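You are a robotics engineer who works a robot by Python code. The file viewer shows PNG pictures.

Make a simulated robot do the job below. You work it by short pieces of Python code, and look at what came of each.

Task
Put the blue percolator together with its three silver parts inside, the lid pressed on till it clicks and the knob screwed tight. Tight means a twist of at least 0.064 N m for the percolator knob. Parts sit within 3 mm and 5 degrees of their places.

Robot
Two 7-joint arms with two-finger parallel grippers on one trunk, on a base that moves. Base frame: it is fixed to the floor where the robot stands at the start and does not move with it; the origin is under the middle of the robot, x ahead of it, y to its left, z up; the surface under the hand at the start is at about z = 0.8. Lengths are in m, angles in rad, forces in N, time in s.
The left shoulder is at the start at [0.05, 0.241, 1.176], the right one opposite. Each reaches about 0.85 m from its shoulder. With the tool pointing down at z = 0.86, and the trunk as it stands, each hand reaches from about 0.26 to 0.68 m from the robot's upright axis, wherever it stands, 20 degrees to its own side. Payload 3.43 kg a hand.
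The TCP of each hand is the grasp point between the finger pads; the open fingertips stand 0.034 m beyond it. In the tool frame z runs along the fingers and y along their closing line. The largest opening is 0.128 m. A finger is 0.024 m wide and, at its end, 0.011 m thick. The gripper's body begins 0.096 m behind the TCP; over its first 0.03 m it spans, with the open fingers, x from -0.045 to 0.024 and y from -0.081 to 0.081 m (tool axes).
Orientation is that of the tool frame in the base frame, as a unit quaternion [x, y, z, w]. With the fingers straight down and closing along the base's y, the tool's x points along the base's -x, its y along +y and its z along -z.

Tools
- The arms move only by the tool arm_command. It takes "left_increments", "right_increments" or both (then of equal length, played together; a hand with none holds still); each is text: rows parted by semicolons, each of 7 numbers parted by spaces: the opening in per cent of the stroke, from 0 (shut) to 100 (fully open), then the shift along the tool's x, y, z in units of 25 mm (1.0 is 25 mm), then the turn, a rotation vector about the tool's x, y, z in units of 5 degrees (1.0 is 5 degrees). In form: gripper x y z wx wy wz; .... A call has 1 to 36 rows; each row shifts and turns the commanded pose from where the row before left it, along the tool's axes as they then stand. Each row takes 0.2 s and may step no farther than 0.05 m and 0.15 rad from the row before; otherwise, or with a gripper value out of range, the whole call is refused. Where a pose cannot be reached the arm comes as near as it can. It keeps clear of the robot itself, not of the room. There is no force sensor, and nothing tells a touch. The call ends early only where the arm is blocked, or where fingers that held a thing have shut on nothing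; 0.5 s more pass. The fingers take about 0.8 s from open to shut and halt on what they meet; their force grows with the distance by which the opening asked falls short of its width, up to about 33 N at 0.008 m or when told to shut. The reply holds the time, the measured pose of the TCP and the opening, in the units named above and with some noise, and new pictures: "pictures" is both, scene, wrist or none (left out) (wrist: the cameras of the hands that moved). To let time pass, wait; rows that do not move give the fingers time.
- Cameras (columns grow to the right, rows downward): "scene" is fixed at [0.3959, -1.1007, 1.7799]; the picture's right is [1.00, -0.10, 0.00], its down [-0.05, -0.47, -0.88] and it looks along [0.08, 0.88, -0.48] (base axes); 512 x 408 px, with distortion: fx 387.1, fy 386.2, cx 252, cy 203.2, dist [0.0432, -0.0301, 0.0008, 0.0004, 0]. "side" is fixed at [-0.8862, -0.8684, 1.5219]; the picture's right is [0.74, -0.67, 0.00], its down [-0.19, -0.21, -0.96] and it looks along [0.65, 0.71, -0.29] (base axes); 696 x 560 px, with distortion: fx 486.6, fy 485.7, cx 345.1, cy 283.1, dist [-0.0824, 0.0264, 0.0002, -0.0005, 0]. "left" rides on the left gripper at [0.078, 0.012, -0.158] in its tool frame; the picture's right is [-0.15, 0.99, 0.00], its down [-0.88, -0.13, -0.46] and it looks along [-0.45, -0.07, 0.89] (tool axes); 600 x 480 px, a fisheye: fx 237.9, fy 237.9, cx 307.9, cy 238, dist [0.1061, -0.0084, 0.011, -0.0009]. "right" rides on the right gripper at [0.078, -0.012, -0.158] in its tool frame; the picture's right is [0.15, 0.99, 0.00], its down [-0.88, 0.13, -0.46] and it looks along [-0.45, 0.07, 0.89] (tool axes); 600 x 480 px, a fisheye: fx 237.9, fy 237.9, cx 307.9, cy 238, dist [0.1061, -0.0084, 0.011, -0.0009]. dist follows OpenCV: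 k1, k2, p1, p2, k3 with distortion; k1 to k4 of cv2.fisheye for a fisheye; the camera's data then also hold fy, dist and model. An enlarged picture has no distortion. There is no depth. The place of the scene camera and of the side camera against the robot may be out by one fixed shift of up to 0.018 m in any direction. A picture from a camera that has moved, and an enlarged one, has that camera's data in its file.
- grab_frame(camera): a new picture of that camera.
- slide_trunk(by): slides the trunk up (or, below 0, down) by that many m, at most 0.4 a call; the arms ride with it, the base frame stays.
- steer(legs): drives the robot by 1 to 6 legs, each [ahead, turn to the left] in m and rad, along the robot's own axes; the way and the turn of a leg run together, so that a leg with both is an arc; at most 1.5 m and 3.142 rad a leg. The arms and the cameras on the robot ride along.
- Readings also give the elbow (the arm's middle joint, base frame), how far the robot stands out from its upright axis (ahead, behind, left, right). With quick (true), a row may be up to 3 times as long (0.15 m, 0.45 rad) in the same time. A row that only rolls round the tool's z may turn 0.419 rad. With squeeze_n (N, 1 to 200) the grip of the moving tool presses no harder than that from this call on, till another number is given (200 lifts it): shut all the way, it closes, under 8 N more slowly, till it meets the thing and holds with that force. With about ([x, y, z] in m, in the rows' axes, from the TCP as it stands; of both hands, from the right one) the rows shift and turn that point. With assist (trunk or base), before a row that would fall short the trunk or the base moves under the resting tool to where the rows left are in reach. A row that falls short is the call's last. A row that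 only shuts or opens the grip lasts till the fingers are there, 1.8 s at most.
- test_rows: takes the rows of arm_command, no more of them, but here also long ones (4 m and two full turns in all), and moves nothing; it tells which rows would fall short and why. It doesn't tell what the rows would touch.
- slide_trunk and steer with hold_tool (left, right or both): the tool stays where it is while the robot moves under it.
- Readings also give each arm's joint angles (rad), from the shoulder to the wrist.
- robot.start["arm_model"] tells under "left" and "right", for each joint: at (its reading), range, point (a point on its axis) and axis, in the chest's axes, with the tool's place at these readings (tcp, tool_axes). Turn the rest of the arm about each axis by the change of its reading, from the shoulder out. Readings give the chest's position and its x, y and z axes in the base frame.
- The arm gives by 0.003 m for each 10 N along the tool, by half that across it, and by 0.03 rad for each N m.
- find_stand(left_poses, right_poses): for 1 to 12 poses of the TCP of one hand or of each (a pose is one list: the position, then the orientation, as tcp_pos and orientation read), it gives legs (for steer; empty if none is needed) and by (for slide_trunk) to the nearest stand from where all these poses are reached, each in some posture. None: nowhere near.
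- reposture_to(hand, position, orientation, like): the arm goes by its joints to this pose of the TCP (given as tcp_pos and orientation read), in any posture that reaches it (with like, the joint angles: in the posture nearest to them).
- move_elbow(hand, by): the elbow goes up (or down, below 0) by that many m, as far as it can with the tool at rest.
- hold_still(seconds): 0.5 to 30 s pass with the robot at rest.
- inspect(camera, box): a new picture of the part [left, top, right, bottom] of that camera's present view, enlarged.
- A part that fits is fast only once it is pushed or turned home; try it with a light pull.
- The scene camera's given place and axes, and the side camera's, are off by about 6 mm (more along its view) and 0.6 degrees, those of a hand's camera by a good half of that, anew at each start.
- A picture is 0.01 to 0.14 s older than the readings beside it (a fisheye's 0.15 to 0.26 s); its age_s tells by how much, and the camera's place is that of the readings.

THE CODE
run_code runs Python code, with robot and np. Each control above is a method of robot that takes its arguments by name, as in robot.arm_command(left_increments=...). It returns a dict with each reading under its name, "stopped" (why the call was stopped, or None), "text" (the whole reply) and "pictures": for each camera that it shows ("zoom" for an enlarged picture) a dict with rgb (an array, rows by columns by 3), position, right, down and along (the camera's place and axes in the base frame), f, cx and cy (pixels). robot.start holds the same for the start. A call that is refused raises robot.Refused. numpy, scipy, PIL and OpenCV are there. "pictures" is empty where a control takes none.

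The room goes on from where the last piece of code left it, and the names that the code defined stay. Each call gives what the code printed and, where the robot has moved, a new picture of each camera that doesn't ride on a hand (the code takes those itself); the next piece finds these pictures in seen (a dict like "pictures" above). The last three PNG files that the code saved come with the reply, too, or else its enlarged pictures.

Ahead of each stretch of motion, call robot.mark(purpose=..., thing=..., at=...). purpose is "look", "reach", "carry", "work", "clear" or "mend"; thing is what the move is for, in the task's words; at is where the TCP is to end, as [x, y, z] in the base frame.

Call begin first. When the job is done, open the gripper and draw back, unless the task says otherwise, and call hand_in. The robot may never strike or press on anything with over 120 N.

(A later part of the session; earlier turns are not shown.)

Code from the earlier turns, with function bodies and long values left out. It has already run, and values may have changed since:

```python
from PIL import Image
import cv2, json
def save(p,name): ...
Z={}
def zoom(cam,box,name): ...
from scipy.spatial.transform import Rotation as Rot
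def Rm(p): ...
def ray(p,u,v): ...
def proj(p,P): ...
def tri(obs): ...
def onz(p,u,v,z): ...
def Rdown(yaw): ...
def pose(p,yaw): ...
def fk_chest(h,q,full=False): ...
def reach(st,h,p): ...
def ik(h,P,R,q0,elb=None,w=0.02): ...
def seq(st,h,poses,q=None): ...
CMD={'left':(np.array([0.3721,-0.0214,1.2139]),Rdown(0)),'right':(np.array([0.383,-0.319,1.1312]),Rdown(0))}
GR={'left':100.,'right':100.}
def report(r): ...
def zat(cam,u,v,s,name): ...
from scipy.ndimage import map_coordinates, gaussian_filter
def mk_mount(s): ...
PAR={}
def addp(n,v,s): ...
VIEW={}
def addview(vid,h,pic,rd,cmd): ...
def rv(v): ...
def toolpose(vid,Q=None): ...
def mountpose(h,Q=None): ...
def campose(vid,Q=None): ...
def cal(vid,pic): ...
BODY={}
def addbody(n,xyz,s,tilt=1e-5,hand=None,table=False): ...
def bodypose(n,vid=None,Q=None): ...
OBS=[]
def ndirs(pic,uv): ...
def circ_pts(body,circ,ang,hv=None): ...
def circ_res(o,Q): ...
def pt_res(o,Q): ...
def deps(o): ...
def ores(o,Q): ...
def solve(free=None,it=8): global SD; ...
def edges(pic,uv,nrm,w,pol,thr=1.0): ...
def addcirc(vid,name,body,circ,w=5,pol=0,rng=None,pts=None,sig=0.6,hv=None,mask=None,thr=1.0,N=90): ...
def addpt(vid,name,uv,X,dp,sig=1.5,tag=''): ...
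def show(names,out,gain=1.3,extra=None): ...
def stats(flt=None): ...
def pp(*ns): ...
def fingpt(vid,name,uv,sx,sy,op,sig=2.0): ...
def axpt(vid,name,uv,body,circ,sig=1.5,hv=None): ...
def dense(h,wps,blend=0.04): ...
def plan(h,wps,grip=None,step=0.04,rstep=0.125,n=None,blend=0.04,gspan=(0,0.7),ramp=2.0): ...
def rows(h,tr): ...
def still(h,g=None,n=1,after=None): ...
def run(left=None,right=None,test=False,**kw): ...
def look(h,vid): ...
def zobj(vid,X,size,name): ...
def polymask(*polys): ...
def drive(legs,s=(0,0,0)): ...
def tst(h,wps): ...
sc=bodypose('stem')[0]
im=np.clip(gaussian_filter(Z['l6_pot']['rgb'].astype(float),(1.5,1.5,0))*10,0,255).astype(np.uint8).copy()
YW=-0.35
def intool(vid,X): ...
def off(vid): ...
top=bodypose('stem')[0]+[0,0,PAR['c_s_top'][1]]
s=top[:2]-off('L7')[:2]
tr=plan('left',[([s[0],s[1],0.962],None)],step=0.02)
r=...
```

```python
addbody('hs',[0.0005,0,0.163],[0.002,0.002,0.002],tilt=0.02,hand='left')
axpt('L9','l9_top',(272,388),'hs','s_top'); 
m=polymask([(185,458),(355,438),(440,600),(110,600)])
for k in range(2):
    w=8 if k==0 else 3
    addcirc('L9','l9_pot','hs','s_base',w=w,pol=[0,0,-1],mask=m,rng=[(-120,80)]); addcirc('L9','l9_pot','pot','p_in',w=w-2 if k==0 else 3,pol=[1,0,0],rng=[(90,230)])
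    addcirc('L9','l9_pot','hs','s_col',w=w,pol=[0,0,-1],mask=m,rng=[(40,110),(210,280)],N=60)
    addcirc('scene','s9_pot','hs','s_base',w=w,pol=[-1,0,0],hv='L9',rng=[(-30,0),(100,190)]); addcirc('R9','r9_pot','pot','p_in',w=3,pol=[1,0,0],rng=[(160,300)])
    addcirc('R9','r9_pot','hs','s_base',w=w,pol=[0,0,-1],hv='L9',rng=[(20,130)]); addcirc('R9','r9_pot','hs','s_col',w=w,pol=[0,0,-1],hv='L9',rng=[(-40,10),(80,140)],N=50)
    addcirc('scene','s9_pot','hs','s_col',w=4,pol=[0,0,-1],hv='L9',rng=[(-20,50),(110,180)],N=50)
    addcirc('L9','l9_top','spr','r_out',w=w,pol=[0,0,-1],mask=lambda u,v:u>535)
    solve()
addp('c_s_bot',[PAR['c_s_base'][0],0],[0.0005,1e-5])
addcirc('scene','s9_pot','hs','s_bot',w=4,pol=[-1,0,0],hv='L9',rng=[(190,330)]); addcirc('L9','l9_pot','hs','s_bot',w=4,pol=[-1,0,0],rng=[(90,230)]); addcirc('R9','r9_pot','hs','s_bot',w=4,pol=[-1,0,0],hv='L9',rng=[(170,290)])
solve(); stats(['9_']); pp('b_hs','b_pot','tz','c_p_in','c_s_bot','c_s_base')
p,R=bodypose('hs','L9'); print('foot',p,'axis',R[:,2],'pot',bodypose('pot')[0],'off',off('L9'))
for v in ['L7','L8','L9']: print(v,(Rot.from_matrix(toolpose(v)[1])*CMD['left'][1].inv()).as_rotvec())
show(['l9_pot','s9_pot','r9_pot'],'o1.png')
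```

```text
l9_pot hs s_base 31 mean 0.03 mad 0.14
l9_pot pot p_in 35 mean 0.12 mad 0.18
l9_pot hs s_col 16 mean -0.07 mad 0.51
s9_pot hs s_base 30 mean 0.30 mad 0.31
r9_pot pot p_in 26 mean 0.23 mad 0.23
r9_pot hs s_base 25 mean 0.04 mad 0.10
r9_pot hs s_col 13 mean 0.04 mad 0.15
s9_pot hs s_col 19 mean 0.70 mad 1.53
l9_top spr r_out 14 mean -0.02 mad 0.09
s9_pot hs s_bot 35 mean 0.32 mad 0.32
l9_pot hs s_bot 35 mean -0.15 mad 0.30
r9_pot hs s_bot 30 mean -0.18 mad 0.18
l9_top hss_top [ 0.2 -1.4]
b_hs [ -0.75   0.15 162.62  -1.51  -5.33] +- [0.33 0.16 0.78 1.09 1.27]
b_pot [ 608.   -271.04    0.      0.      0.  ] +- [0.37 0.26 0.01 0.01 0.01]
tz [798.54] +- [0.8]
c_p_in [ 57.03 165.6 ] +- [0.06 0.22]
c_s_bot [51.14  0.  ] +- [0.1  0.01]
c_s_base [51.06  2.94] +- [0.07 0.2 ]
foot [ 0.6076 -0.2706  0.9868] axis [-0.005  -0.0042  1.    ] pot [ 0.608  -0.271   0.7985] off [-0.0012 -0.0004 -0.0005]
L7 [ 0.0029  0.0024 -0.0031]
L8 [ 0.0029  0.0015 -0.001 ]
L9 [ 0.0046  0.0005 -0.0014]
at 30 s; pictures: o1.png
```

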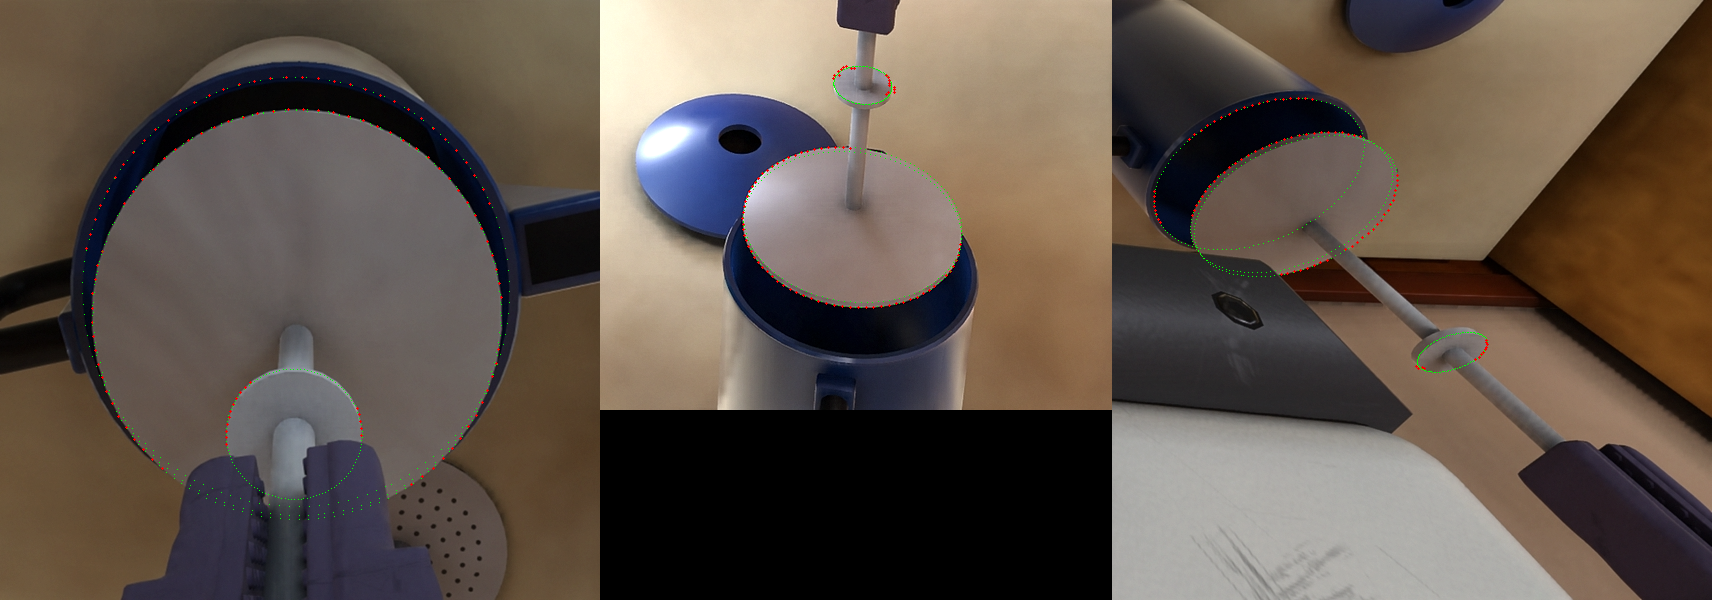

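```python
OBS[:]=[o for o in OBS if not(o['name']=='s9_pot' and o['circ']=='s_col')]; solve()
def resync(vid):
    h=VIEW[vid][0]; p,R=toolpose(vid); CMD[h]=(p.copy(),Rot.from_matrix(R))
def target(vid,body,X,yaw=None,axis=(0,0,1)):
    """tool pose that puts the held body's origin at X with its axis along 'axis'"""
    tp,tR=toolpose(vid); p,R=bodypose(body,vid); Rt=Rot.from_matrix(tR)
    a=R[:,2]
    if yaw is not None:
        cur=np.arctan2(-tR[1,0],-tR[0,0]); dz=Rot.from_euler('z',yaw-cur); Rt=dz*Rt; a=dz.apply(a)
    Rt=Rot.from_rotvec(np.cross(a,np.array(axis,float)))*Rt
    return np.array(X)-Rt.apply(PAR['b_'+body][:3]),Rt
resync('L9')
pc=bodypose('pot')[0]
p1,R1_=target('L9','hs',pc+[0,0,0.165]); p2,_=target('L9','hs',pc+[0,0,0.003])
print(p1,p2)
tr=plan('left',[(p1,R1_),(p2,None)],step=0.02,ramp=3,blend=0.005)
r=run(left=tr)
look('left','L10'); zobj('L10',pc+[0,0,0.165],0.14,'l10_pot'); zobj('L10',pc+[0,0,0.05],0.12,'l10_in'); zat('left',308,232,70,'l10_top'); zobj('scene',pc+[0,0,0.165],0.2,'s10_pot')
look('right','R10'); zobj('R10',pc+[0,0,0.165],0.16,'r10_pot')
show(['l10_pot','l10_in','l10_top'],'o1.png',gain=2); show(['s10_pot','r10_pot'],'o2.png')
```

```text
[ 0.608  -0.2709  1.1262] [ 0.608  -0.2709  0.9642]
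t 33.0 stopped None chest [0.1848, -0.1269, 1.175] base [0.1815, -0.1293, -0.349]
  left [ 0.6086 -0.2725  0.9663] err mm [ 0.6 -1.6  2.1] rot mrad [-3.8 -3.9 -0.1] grip 0.0065 q [1.82, 0.22, -1.803, 1.564, 1.822, -1.398, 1.292] elbow [0.6114, 0.0244, 1.2486]
  right [ 0.3806 -0.5392  1.09  ] err mm [-0.2 -0.1  0.1] rot mrad [1.  1.7 2.7] grip 0.0122 q [2.089, 1.299, -1.592, 2.155, -1.18, 1.883, -2.227] elbow [0.1329, -0.6756, 1.2276]
at 33 s; pictures: scene, side, r10_pot.png, o1.png, o2.png
```

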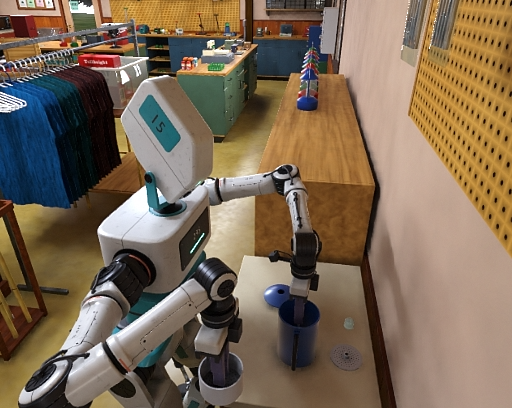

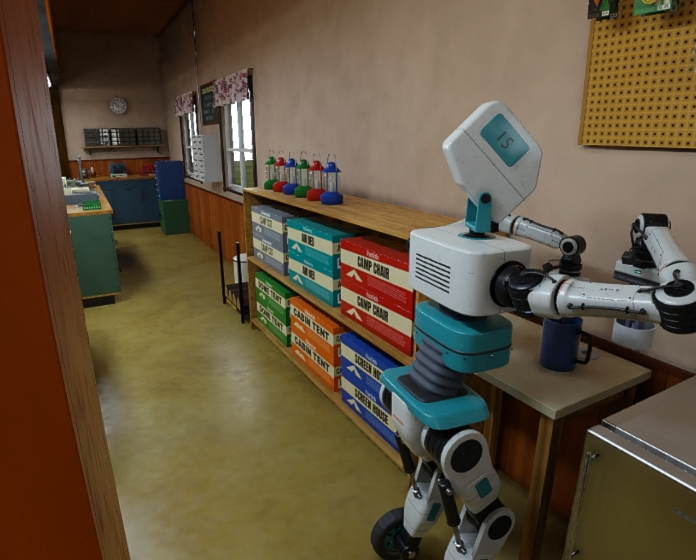

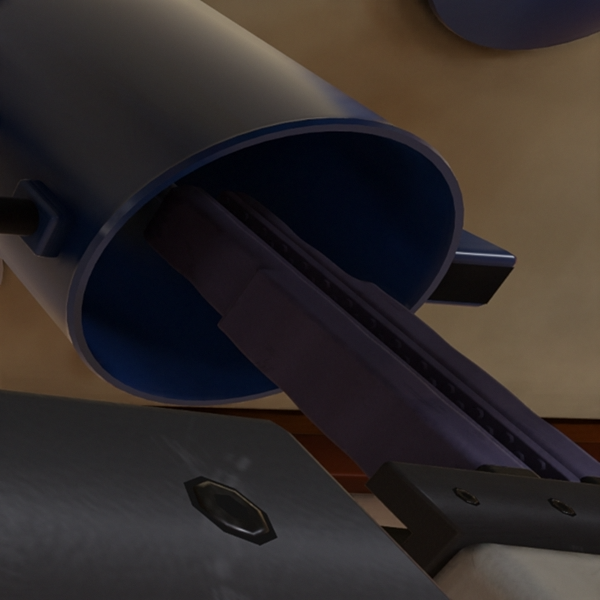

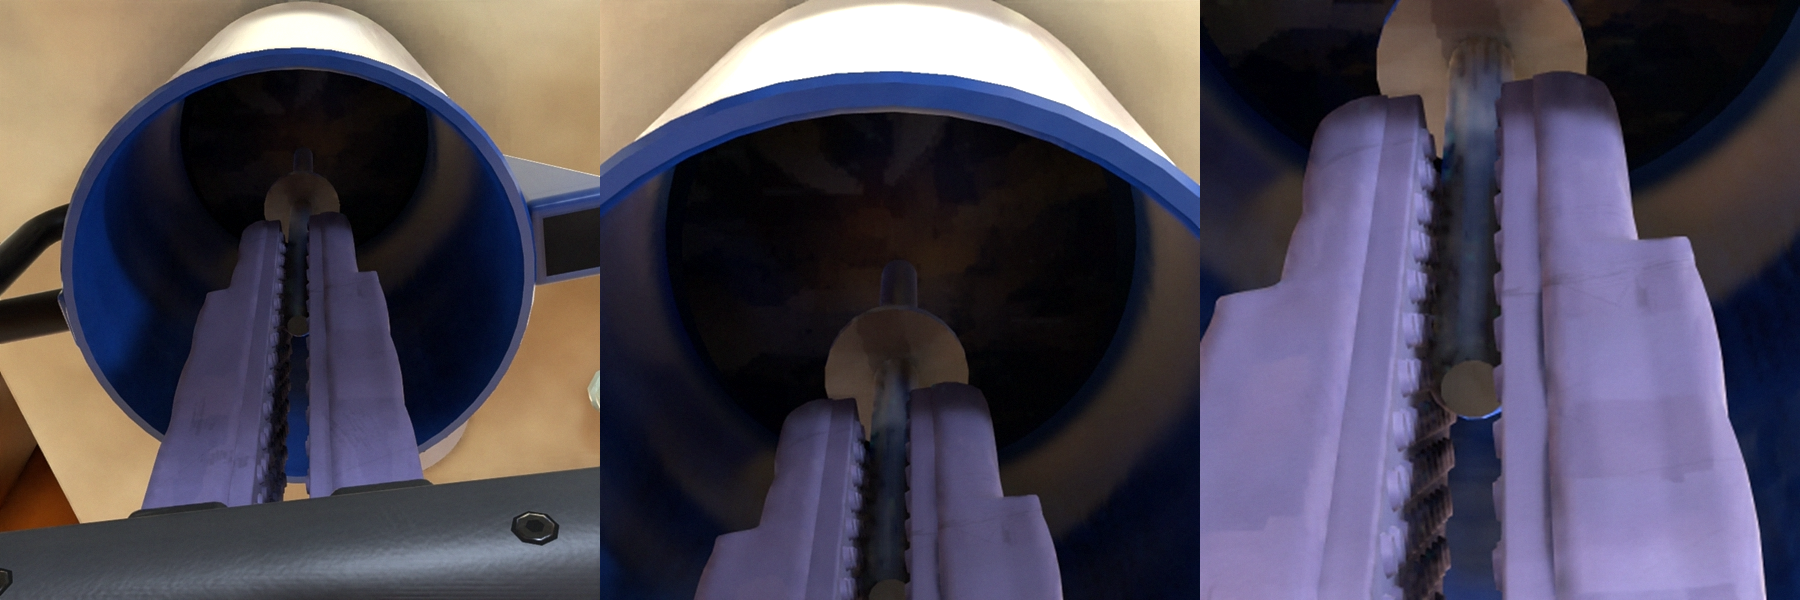

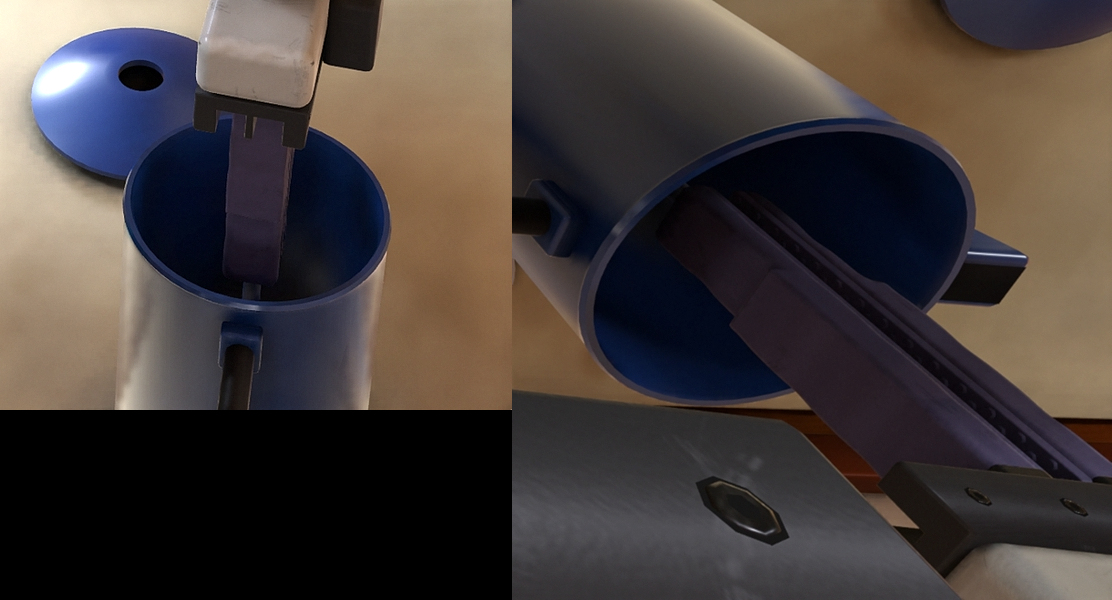

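```python
m=polymask([(240,222),(350,212),(430,490),(140,510)])
for k in range(2):
    addcirc('L10','l10_pot','pot','p_in',w=7 if k==0 else 3,pol=[1,0,0],mask=m,rng=[(-130,100)],thr=2); addcirc('L10','l10_pot','pot','p_out',w=4,pol=[1,0,0],mask=m,rng=[(-85,45)],thr=2)
    addcirc('R10','r10_pot','pot','p_in',w=3,pol=[1,0,0],rng=[(70,310)])
    solve()
addcirc('L10','l10_pot','pot','p_in',w=2.5,pol=[1,0,0],mask=m,rng=[(-130,100)],thr=2)
solve(); stats(['10_'])
p,R=bodypose('hs','L10'); print('foot-pot',p-bodypose('pot')[0],'axis',R[:,2],'off',off('L10'))
show(['l10_pot'],'o1.png',gain=2)
```

```text
l10_pot pot p_out 4 mean -0.41 mad 0.41
r10_pot pot p_in 59 mean -0.09 mad 0.09
l10_pot pot p_in 25 mean 0.10 mad 0.36
foot-pot [ 0.0012 -0.0023  0.0042] axis [-0.0024  0.0045  1.    ] off [ 0.0007 -0.0014  0.0013]
at 33 s; pictures: o1.png
```

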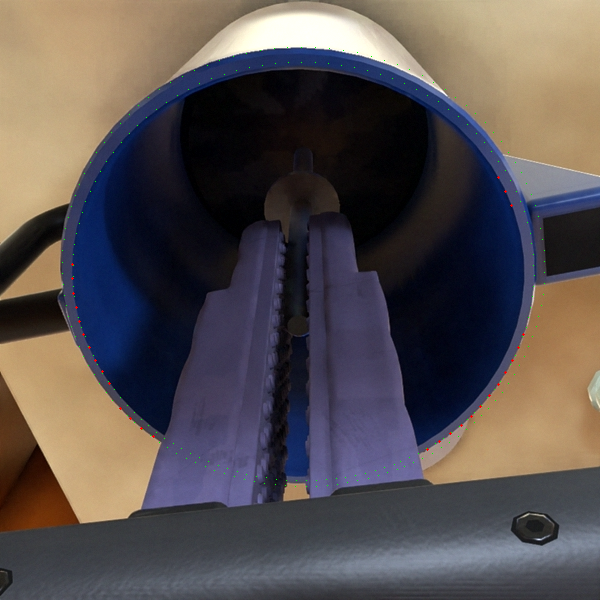

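```python
def rm(name,circ=None,body=None): OBS[:]=[o for o in OBS if not(o['name']==name and circ in(None,o['circ']) and body in(None,o['body']))]
rm('l10_pot')
addcirc('L10','l10_pot','pot','p_in',pts=[(297,68),(72,260),(526,260),(297,476)],sig=1.5); solve()
for k in range(2):
    addcirc('L10','l10_pot','pot','p_in',w=3,pol=[1,0,0],mask=m,rng=[(-200,160)],thr=2)
    addcirc('L10','l10_pot','pot','p_out',w=4,pol=[1,0,0],mask=m,rng=[(-85,45)],thr=2); solve()
addcirc('L10','l10_pot','pot','p_bot',w=4,pol=-1,rng=[(140,180)],thr=1,sig=2)
stats(['10_'])
p,R=bodypose('hs','L10'); print('foot-pot',p-bodypose('pot')[0],'axis',R[:,2],'off',off('L10'))
show(['l10_pot'],'o1.png',gain=2)
im=np.clip(gaussian_filter(Z['l10_in']['rgb'].astype(float),(1.2,1.2,0))*12,0,255).astype(np.uint8).copy()
a=np.arange(0,6.3,0.1)
for q in proj(cal('L10',Z['l10_in']),bodypose('pot')[0]+np.c_[0.056*np.cos(a),0.056*np.sin(a),0*a+0.004]): cv2.circle(im,tuple(int(round(x)) for x in q),1,(255,0,0),-1)
for q in proj(cal('L10',Z['l10_in']),circ_pts('hs','s_base',a,'L10')): cv2.circle(im,tuple(int(round(x)) for x in q),1,(0,255,0),-1)
Image.fromarray(im).save('o2.png')
```

```text
no edges l10_pot p_bot
r10_pot pot p_in 59 mean -0.11 mad 0.11
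l10_pot pot p_in 57 mean 0.22 mad 1.56
l10_pot pot p_out 4 mean -0.83 mad 0.83
foot-pot [ 0.0002 -0.0018  0.0052] axis [-0.0014  0.009   1.    ] off [ 0.     -0.0004  0.0021]
at 33 s; pictures: o1.png, o2.png
```

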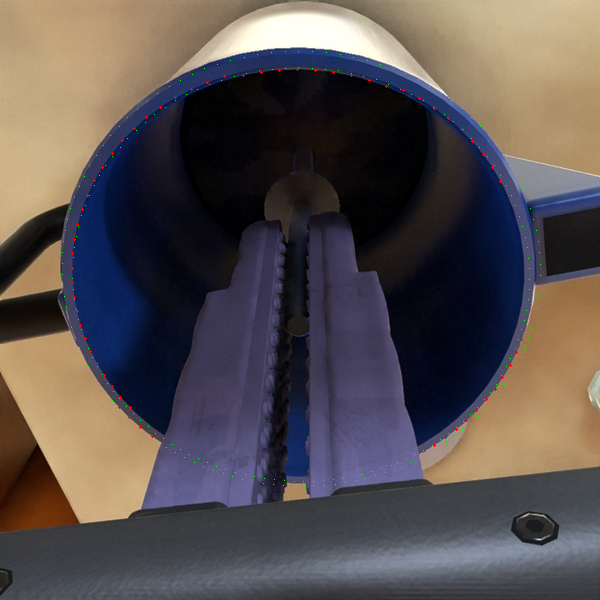

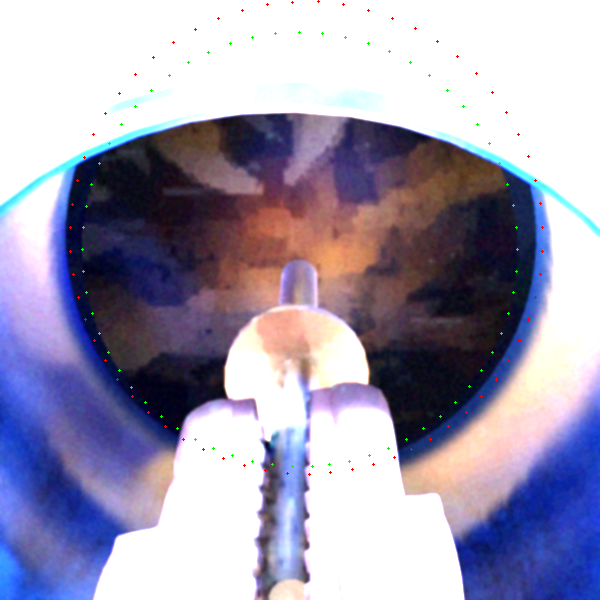

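```python
def unwrap(vid,name,body,circ,hv=None,w=20,gain=3):
    pic=Z[name]; ang=np.radians(np.arange(0,360,0.25)); c=cal(vid,pic); hv=hv or (vid if BODY[body]['hand'] else None)
    uv=proj(c,circ_pts(body,circ,ang,hv)); t=proj(c,circ_pts(body,circ,ang+1e-3,hv))-uv; t/=np.linalg.norm(t,axis=1)[:,None]
    n=np.c_[-t[:,1],t[:,0]]; n*=np.sign(((uv-uv.mean(0))*n).sum(1))[:,None]
    s=np.arange(-w,w+.01,0.2); Q=uv[None]+s[:,None,None]*n[None]
    im=np.stack([map_coordinates(pic['rgb'][:,:,k].astype(float),[Q[...,1],Q[...,0]],order=1) for k in range(3)],-1)
    im=np.clip(im*gain,0,255).astype(np.uint8); im[len(s)//2,::6]=[0,255,0]; return im
Image.fromarray(np.vstack([unwrap('L10','l10_pot','pot','p_in'),unwrap('L6','l6_pot','pot','p_in'),unwrap('R6','r6_pot','pot','p_in')])).save('o1.png')
pp('v_L10')
```

```text
v_L10 [-0.2   0.35  0.97 -4.07  0.64  0.  ] +- [0.25 0.26 0.32 1.43 1.47 1.5 ]
at 33 s; pictures: o1.png
```

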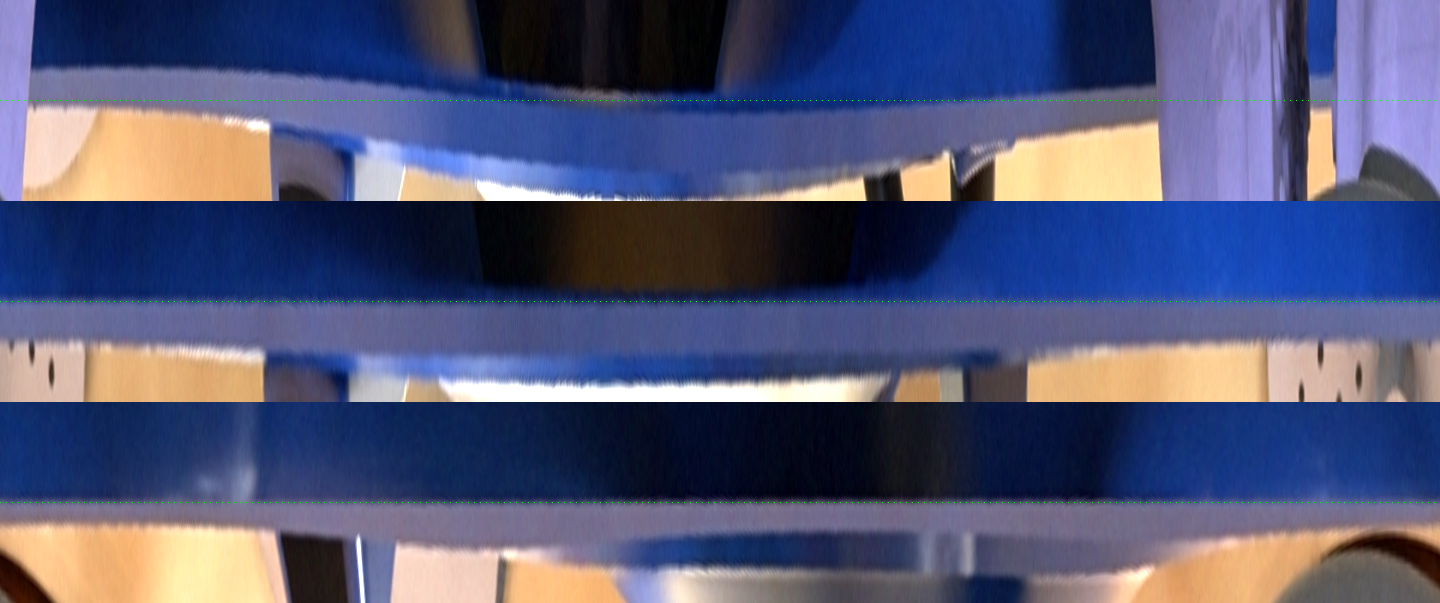

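```python
_edges0=edges
def edges(pic,uv,nrm,w,pol,thr=1.0):
    if isinstance(pol,str):
        im=gaussian_filter(np.asarray(pic['rgb'],float),(0.5,0.5,0))
        f=np.clip(im[:,:,0]/(im[:,:,2]+2),0,0.62)*100
        return _edges0({'rgb':np.repeat(f[:,:,None],3,2)},uv,nrm,w,1,3)
    return _edges0(pic,uv,nrm,w,pol,thr)
def fitrim(vid,name,mask=None,rng=None,w=9,body='pot'):
    rm(name,body=body)
    addcirc(vid,name,body,'p_in',w=w,pol='rim',mask=mask,rng=rng); solve()
    addcirc(vid,name,body,'p_in',w=4,pol='rim',mask=mask,rng=rng); solve()
    addcirc(vid,name,body,'p_in',w=2,pol=[1,0,0],mask=mask,rng=rng,thr=2); solve()
fitrim('L10','l10_pot',mask=m)
addcirc('L10','l10_pot','pot','p_out',w=3,pol=[1,0,0],mask=m,rng=[(-85,45)],thr=2); solve()
stats(['10_']); pp('v_L10','b_pot','b_hs')
p,R=bodypose('hs','L10'); print('foot-pot',p-bodypose('pot')[0],'axis',R[:,2],'off',off('L10'))
Image.fromarray(unwrap('L10','l10_pot','pot','p_in')).save('o1.png')
```

```text
r10_pot pot p_in 59 mean -0.08 mad 0.08
l10_pot pot p_in 63 mean -0.15 mad 0.16
l10_pot pot p_out 13 mean -0.04 mad 0.13
v_L10 [ 0.26  0.85  2.48 -0.25 -0.26 -0.  ] +- [0.25 0.25 0.3  1.39 1.44 1.5 ]
b_pot [ 608.   -271.07    0.      0.      0.  ] +- [0.35 0.25 0.01 0.01 0.01]
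b_hs [ -0.65   0.19 162.47  -1.63  -4.01] +- [0.33 0.16 0.78 1.08 1.36]
foot-pot [ 0.0009 -0.0004  0.0071] axis [-0.0026  0.0036  1.    ] off [0.0005 0.0001 0.0037]
at 33 s; pictures: o1.png
```

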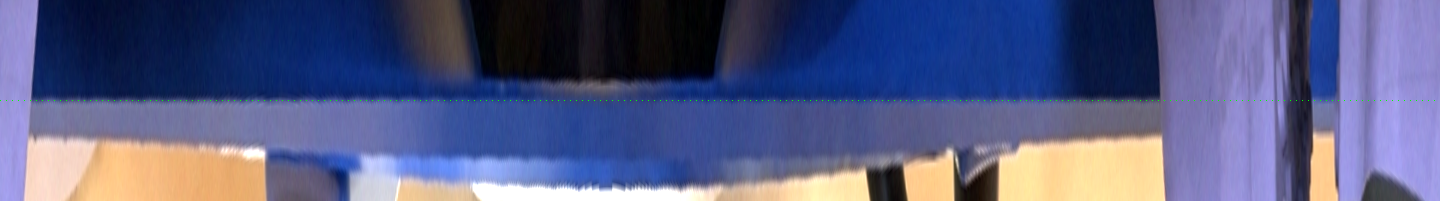

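```python
robot.mark(purpose='clear',thing='silver stem',at=[0.625,-0.035,1.085])
c,Rc=CMD['left']
pre=[(c+[0,0,0.003],Rc,0.),(c+[0,0,0.003],Rc,28.)]
sv=(CMD['left'],GR['left']); CMD['left']=(pre[-1][0],Rc); GR['left']=28.
tr=plan('left',[([c[0],c[1],1.07],Rdown(YW)),([0.625,-0.035,1.085],None)],blend=0.045,step=0.035)
CMD['left'],GR['left']=sv
r=run(left=pre+tr)
pc=bodypose('pot')[0]; tp=pc+[0,0,0.177]
look('left','L11'); look('right','R11')
zobj('L11',pc+[0,0,0.165],0.15,'l11_pot'); zobj('L11',tp,0.03,'l11_top'); zobj('R11',pc+[0,0,0.165],0.15,'r11_pot'); zobj('R11',tp,0.03,'r11_top'); zobj('scene',tp,0.15,'s11_pot'); zobj('side',tp,0.15,'d11_pot')
zobj('L11',bodypose('lid')[0],0.16,'l11_lid'); zobj('L11',[0.803,-0.19,0.81],0.05,'l11_knob')
show(['l11_pot','l11_top','s11_pot'],'o1.png'); show(['r11_pot','r11_top','d11_pot'],'o2.png'); show(['l11_lid','l11_knob'],'o3.png')
```

```text
t 36.5 stopped None chest [0.1849, -0.1268, 1.1751] base [0.1815, -0.1293, -0.349]
  left [ 0.6245 -0.0334  1.0842] err mm [-0.5  1.6 -0.8] rot mrad [-5.6  3.  -1.7] grip 0.0359 q [2.084, 0.97, -1.689, 2.007, 1.965, -1.719, 1.047] elbow [0.5566, 0.2562, 1.267]
  right [ 0.3806 -0.5391  1.09  ] err mm [-0.2  0.   0.1] rot mrad [1.  1.7 2.7] grip 0.0122 q [2.087, 1.299, -1.592, 2.155, -1.18, 1.881, -2.227] elbow [0.1329, -0.6756, 1.2276]
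at 37 s; pictures: scene, side, o1.png, o2.png, o3.png
```

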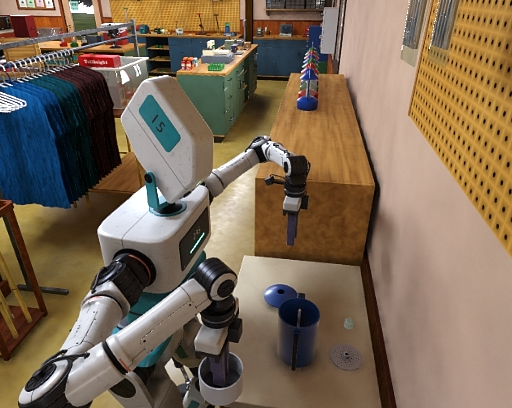

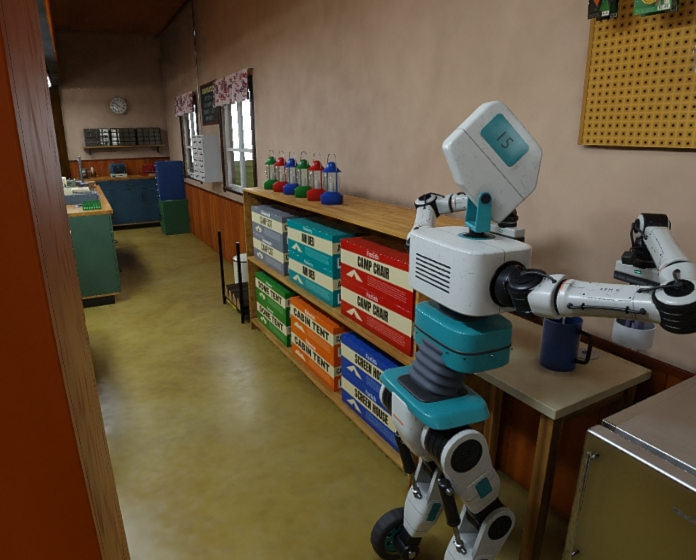

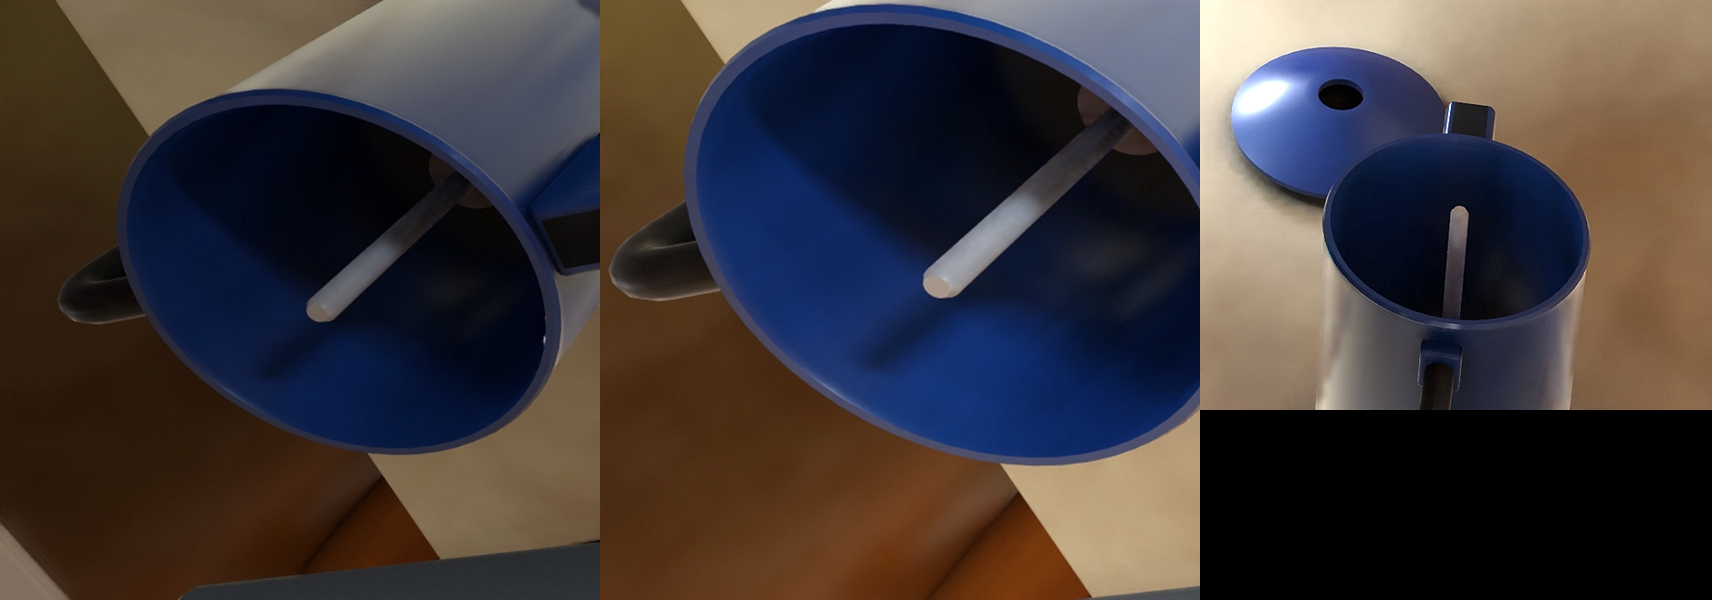

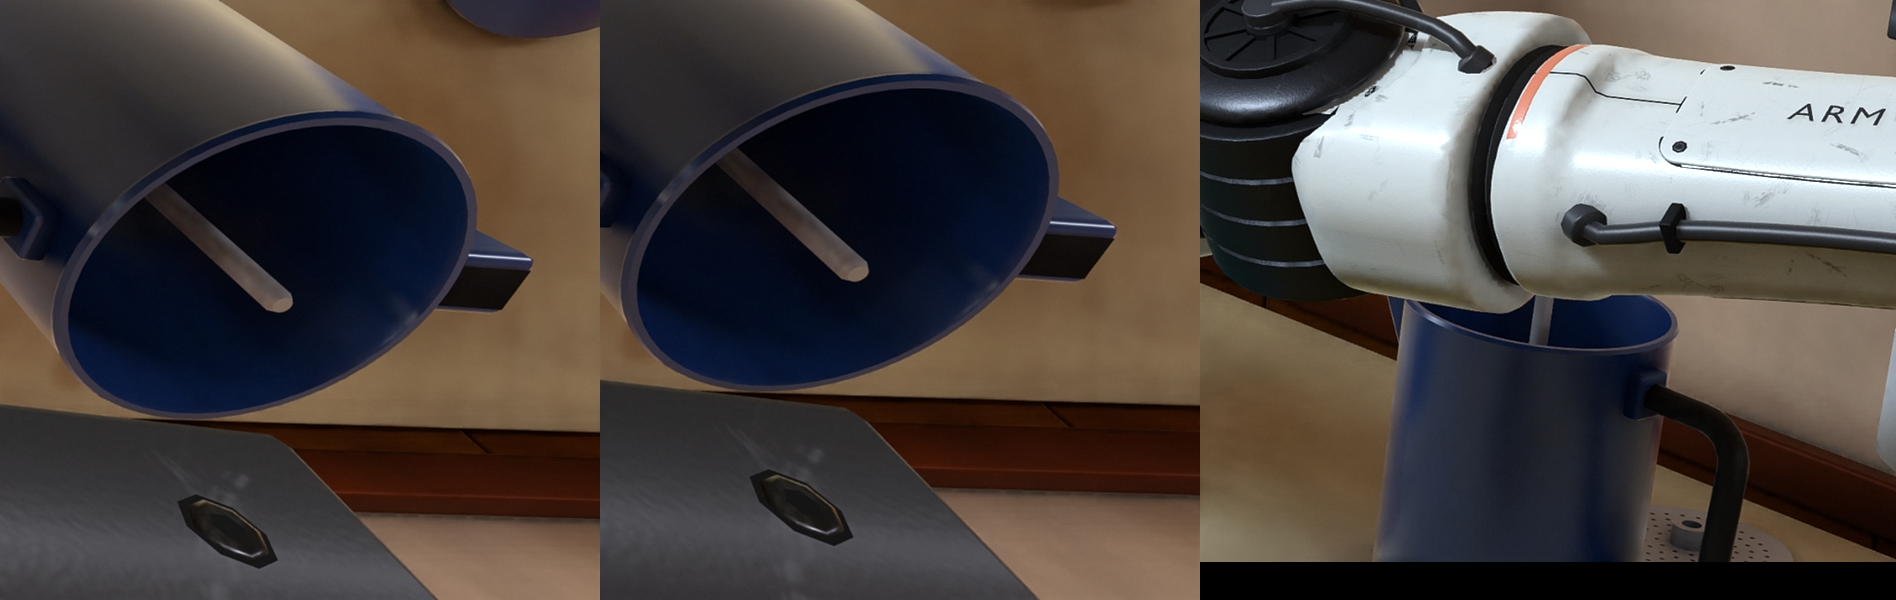

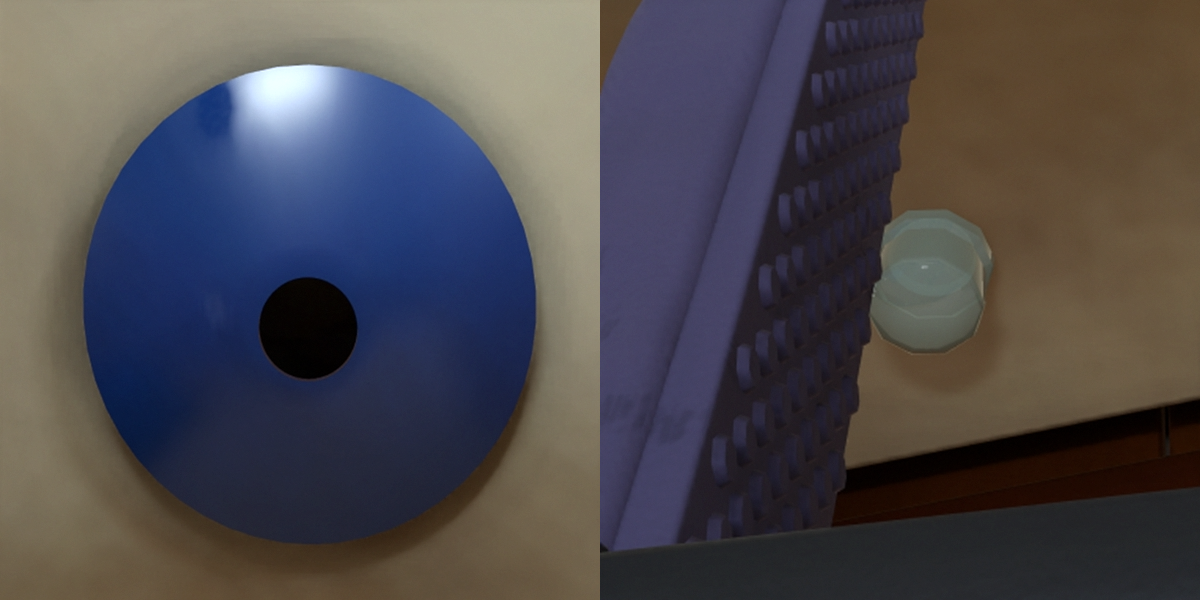

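```python
fitrim('L11','l11_pot',w=7); fitrim('R11','r11_pot',w=4)
addcirc('L11','l11_lid','lid','l_out',w=6,pol=[1,0,-0.5],rng=[(-110,70)])
addbody('ps',list(PAR['b_pot'][:2])+[0.006],[0.003,0.003,0.003],table=True)
axpt('L11','l11_top',(336.5,288),'ps','s_top'); axpt('R11','r11_pot',(282,305),'ps','s_top'); axpt('scene','s11_pot',(259.5,210),'ps','s_top'); solve()
def far(vid,body,half=75,hv=None):
    d=bodypose(body,hv)[0]-campose(vid)[0]; a=np.degrees(np.arctan2(d[1],d[0])); return [(a-half,a+half)]
def near(vid,body,half=75,hv=None):
    (a,b),=far(vid,body,half,hv); return [(a+180,b+180)]
for vid,n in [('L11','l11_top'),('R11','r11_pot'),('scene','s11_pot')]: addcirc(vid,n,'ps','s_top',w=3,pol=-1,rng=far(vid,'ps',40),N=40)
addcirc('L9','l9_top','hs','s_top',w=5,pol=0,N=40,thr=1,sig=1)
solve(); stats(['11_','l9_top']); pp('b_ps','b_pot','c_s_top','tz','c_l_out','b_lid')
stop_=bodypose('ps')[0]+[0,0,PAR['c_s_top'][1]]; print('stem top',stop_)
resync('R11')
p1,R1_=target('R11','hb',stop_+[0,0,0.009],yaw=YW); print(p1,(R1_*Rdown(YW).inv()).as_rotvec())
robot.mark(purpose='carry',thing='silver basket',at=[float(p1[0]),float(p1[1]),0.947])
r=run(right=plan('right',[(p1+[0,0,0.03],R1_),(p1,None)],step=0.033,blend=0.03,ramp=3))
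look('left','L12'); look('right','R12')
zobj('L12',stop_+[0,0,0.01],0.19,'l12_pot'); zat('right',310,212,150,'r12_pot'); zobj('scene',stop_,0.15,'s12_pot'); zobj('side',stop_,0.15,'d12_pot')
show(['l12_pot','r12_pot'],'o1.png'); show(['s12_pot','d12_pot'],'o2.png')
```

```text
l9_top spr r_out 14 mean -0.02 mad 0.09
l11_pot pot p_in 89 mean -0.18 mad 0.19
r11_pot pot p_in 89 mean -0.13 mad 0.13
l11_lid lid l_out 45 mean 0.01 mad 0.12
l11_top ps s_top 9 mean 0.01 mad 0.01
r11_pot ps s_top 9 mean -0.00 mad 0.04
s11_pot ps s_top 9 mean -0.04 mad 0.05
l9_top hs s_top 38 mean 0.00 mad 0.33
l9_top hss_top [0.4 1. ]
l11_top pss_top [-0.3 -1. ]
r11_pot pss_top [-0.1  0.2]
s11_pot pss_top [ 0.2 -0.2]
b_ps [ 608.96 -272.57    3.85    0.      0.  ] +- [0.36 0.25 0.32 0.01 0.01]
b_pot [ 608.09 -271.03    0.      0.      0.  ] +- [0.34 0.23 0.01 0.01 0.01]
c_s_top [  2.76 171.89] +- [0.03 0.33]
tz [798.12] +- [0.77]
c_l_out [61.65 10.  ] +- [0.12 0.32]
b_lid [598.45 -27.75   0.     0.     0.  ] +- [0.43 0.33 0.01 0.01 0.01]
stem top [ 0.609  -0.2726  0.9739]
[ 0.6084 -0.2722  1.0386] [-0.001   0.0006  0.    ]
t 39.9 stopped None chest [0.1846, -0.1258, 1.1768] base [0.1815, -0.1293, -0.349]
  left [ 0.6248 -0.0335  1.084 ] err mm [-0.2  1.5 -1. ] rot mrad [-3.6  2.7  0.3] grip 0.0359 q [2.082, 0.969, -1.691, 2.005, 1.963, -1.719, 1.047] elbow [0.557, 0.2553, 1.2692]
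  right [ 0.6078 -0.271   1.0387] err mm [-0.6  1.2  0.1] rot mrad [ 0.7 -2.6  6.2] grip 0.0122 q [1.89, 0.168, -1.669, 1.471, -1.257, 1.559, -1.859] elbow [0.4137, -0.5015, 1.2716]
at 40 s; pictures: scene, side, d12_pot.png, o1.png, o2.png
```

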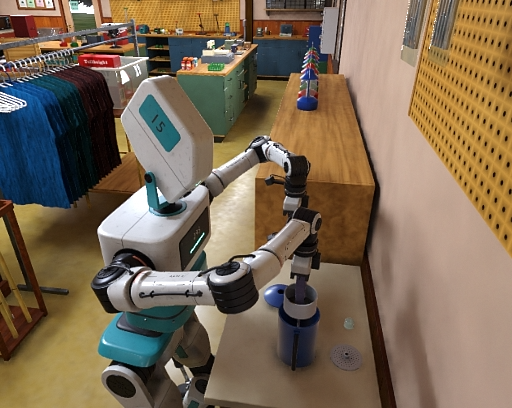

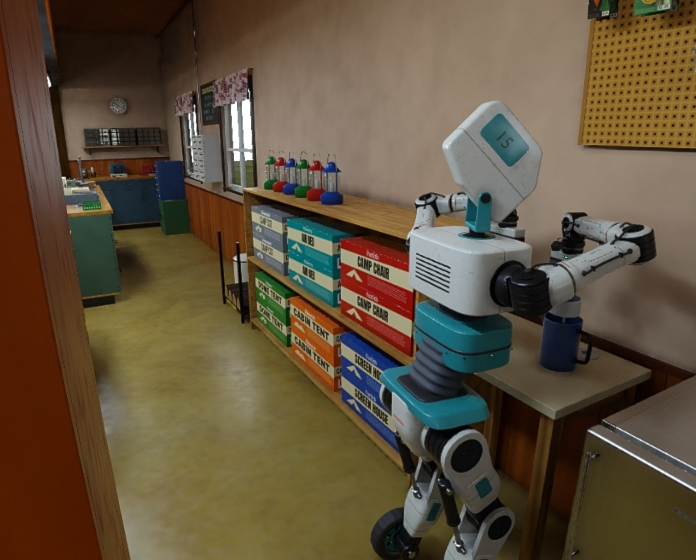

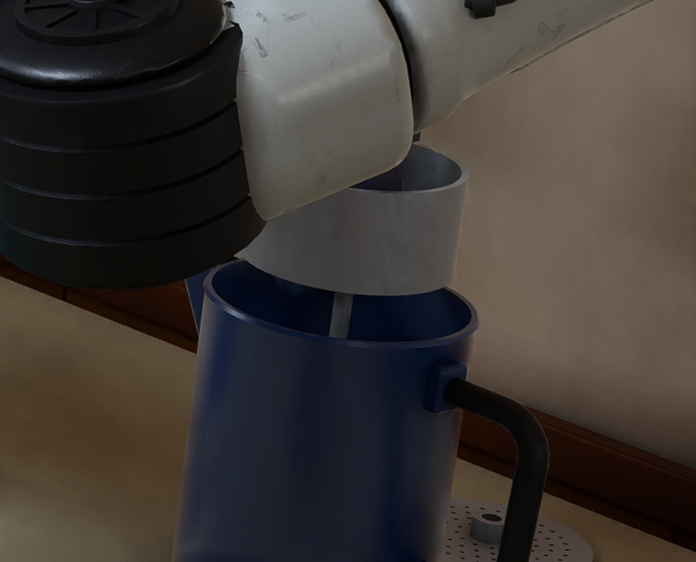

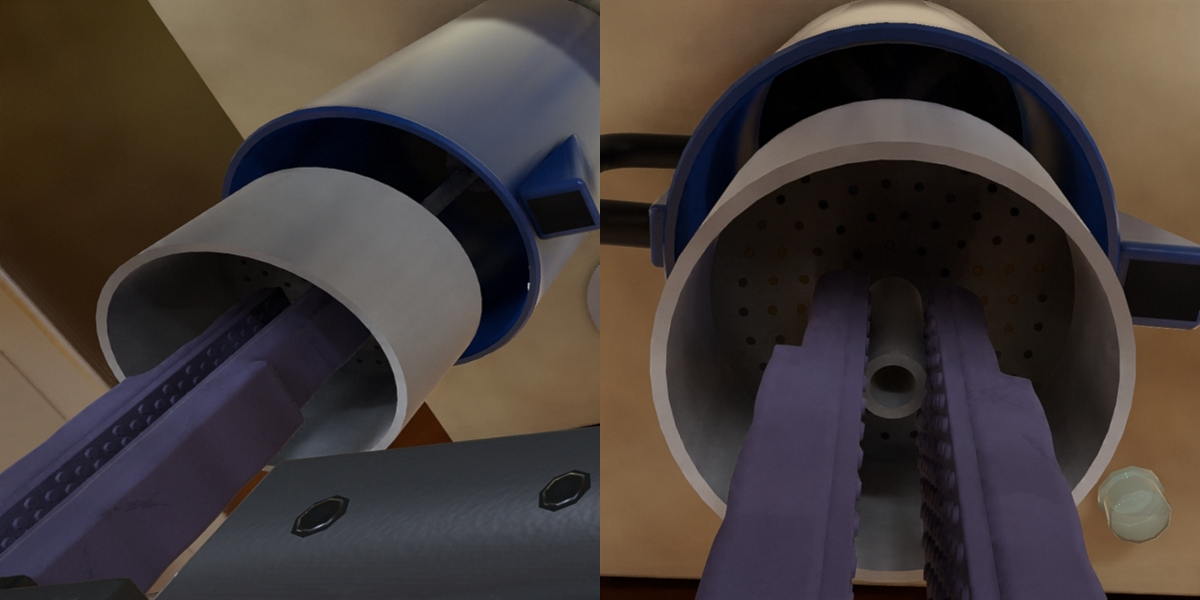

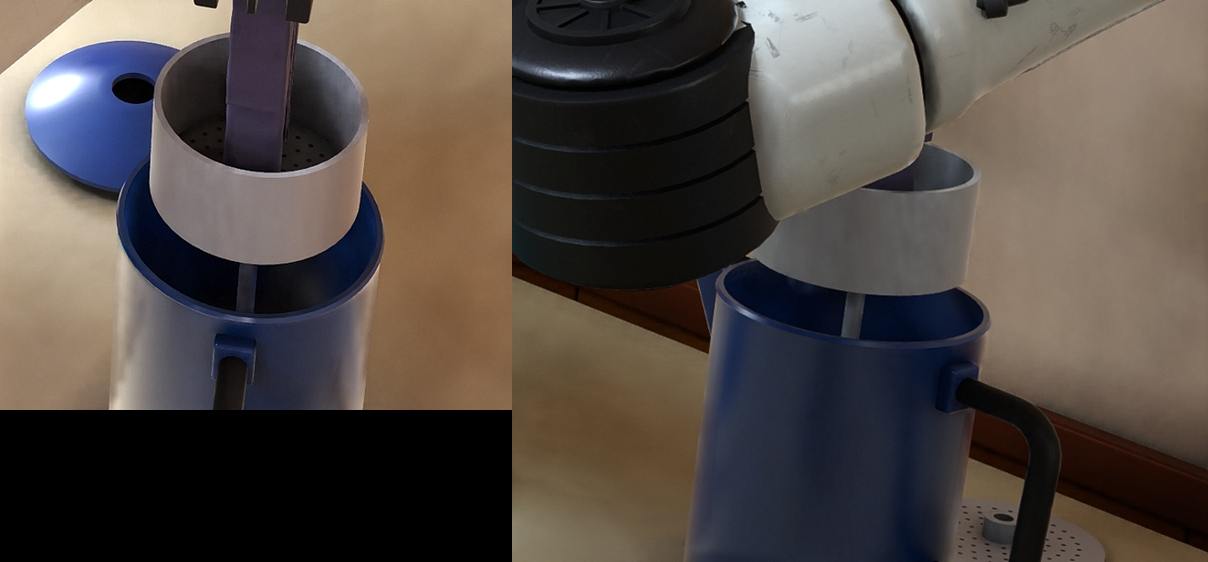

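```python
fitrim('L12','l12_pot',rng=[(10,205)],w=5); fitrim('R12','r12_pot',rng=[(80,250)],w=10)
MB12=polymask([(218,272),(270,275),(255,600),(95,600),(172,345)],[(325,285),(382,292),(432,378),(495,600),(320,600)])
for k in range(2):
    addcirc('R12','r12_pot','hb','b_in',w=3,pol=1,thr=2,mask=MB12); addcirc('R12','r12_pot','hb','b_bot',w=3,pol=-1,rng=[(135,240)])
    addcirc('L12','l12_pot','hb','b_bot',w=4,pol=[-1,0,0],rng=[(50,205)],hv='R12'); addcirc('L12','l12_pot','hb','b_in',w=4,pol=1,rng=[(10,250)],hv='R12',thr=2)
    addcirc('scene','s12_pot','hb','b_bot',w=4,pol=[-1,0,0],rng=[(200,350)],hv='R12'); addcirc('scene','s12_pot','hb','b_in',w=4,pol=1,rng=[(150,400)],hv='R12',thr=2)
    addcirc('side','d12_pot','hb','b_bot',w=4,pol=[-1,0,0],rng=[(160,290)],hv='R12')
    addcirc('scene','s12_pot','pot','p_in',w=2,pol=[1,0,0],rng=[(160,360)]); addcirc('side','d12_pot','pot','p_in',w=2,pol=[1,0,0],rng=[(110,300)])
    solve()
stats(['12_']); pp('b_hb','v_R12')
stop_=bodypose('ps')[0]+[0,0,PAR['c_s_top'][1]]
p,R=bodypose('hb','R12'); print('bore-tip',p-stop_,'axis',R[:,2],'off',off('R12'))
show(['l12_pot','r12_pot','s12_pot'],'o1.png')
```

```text
l12_pot pot p_in 48 mean 0.19 mad 0.32
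r12_pot pot p_in 33 mean -0.06 mad 0.17
r12_pot hb b_in 66 mean -0.04 mad 0.14
r12_pot hb b_bot 27 mean 0.05 mad 0.10
l12_pot hb b_bot 39 mean -0.16 mad 0.19
l12_pot hb b_in 56 mean -0.01 mad 0.06
s12_pot hb b_bot 38 mean 0.03 mad 0.06
s12_pot hb b_in 62 mean -0.04 mad 0.08
d12_pot hb b_bot 33 mean 0.12 mad 0.12
s12_pot pot p_in 48 mean -0.02 mad 0.10
d12_pot pot p_in 44 mean -0.03 mad 0.10
b_hb [-0.69 -0.11 55.74 -1.19 -0.15] +- [0.28 0.11 0.73 1.26 1.15]
v_R12 [-0.02  0.42 -0.17  1.6  -0.57 -0.02] +- [0.22 0.22 0.23 1.11 1.18 1.5 ]
bore-tip [-0.0001  0.0016  0.0089] axis [-0.0033 -0.0031  1.    ] off [-0.0003  0.0014 -0.    ]
at 40 s; pictures: o1.png
```

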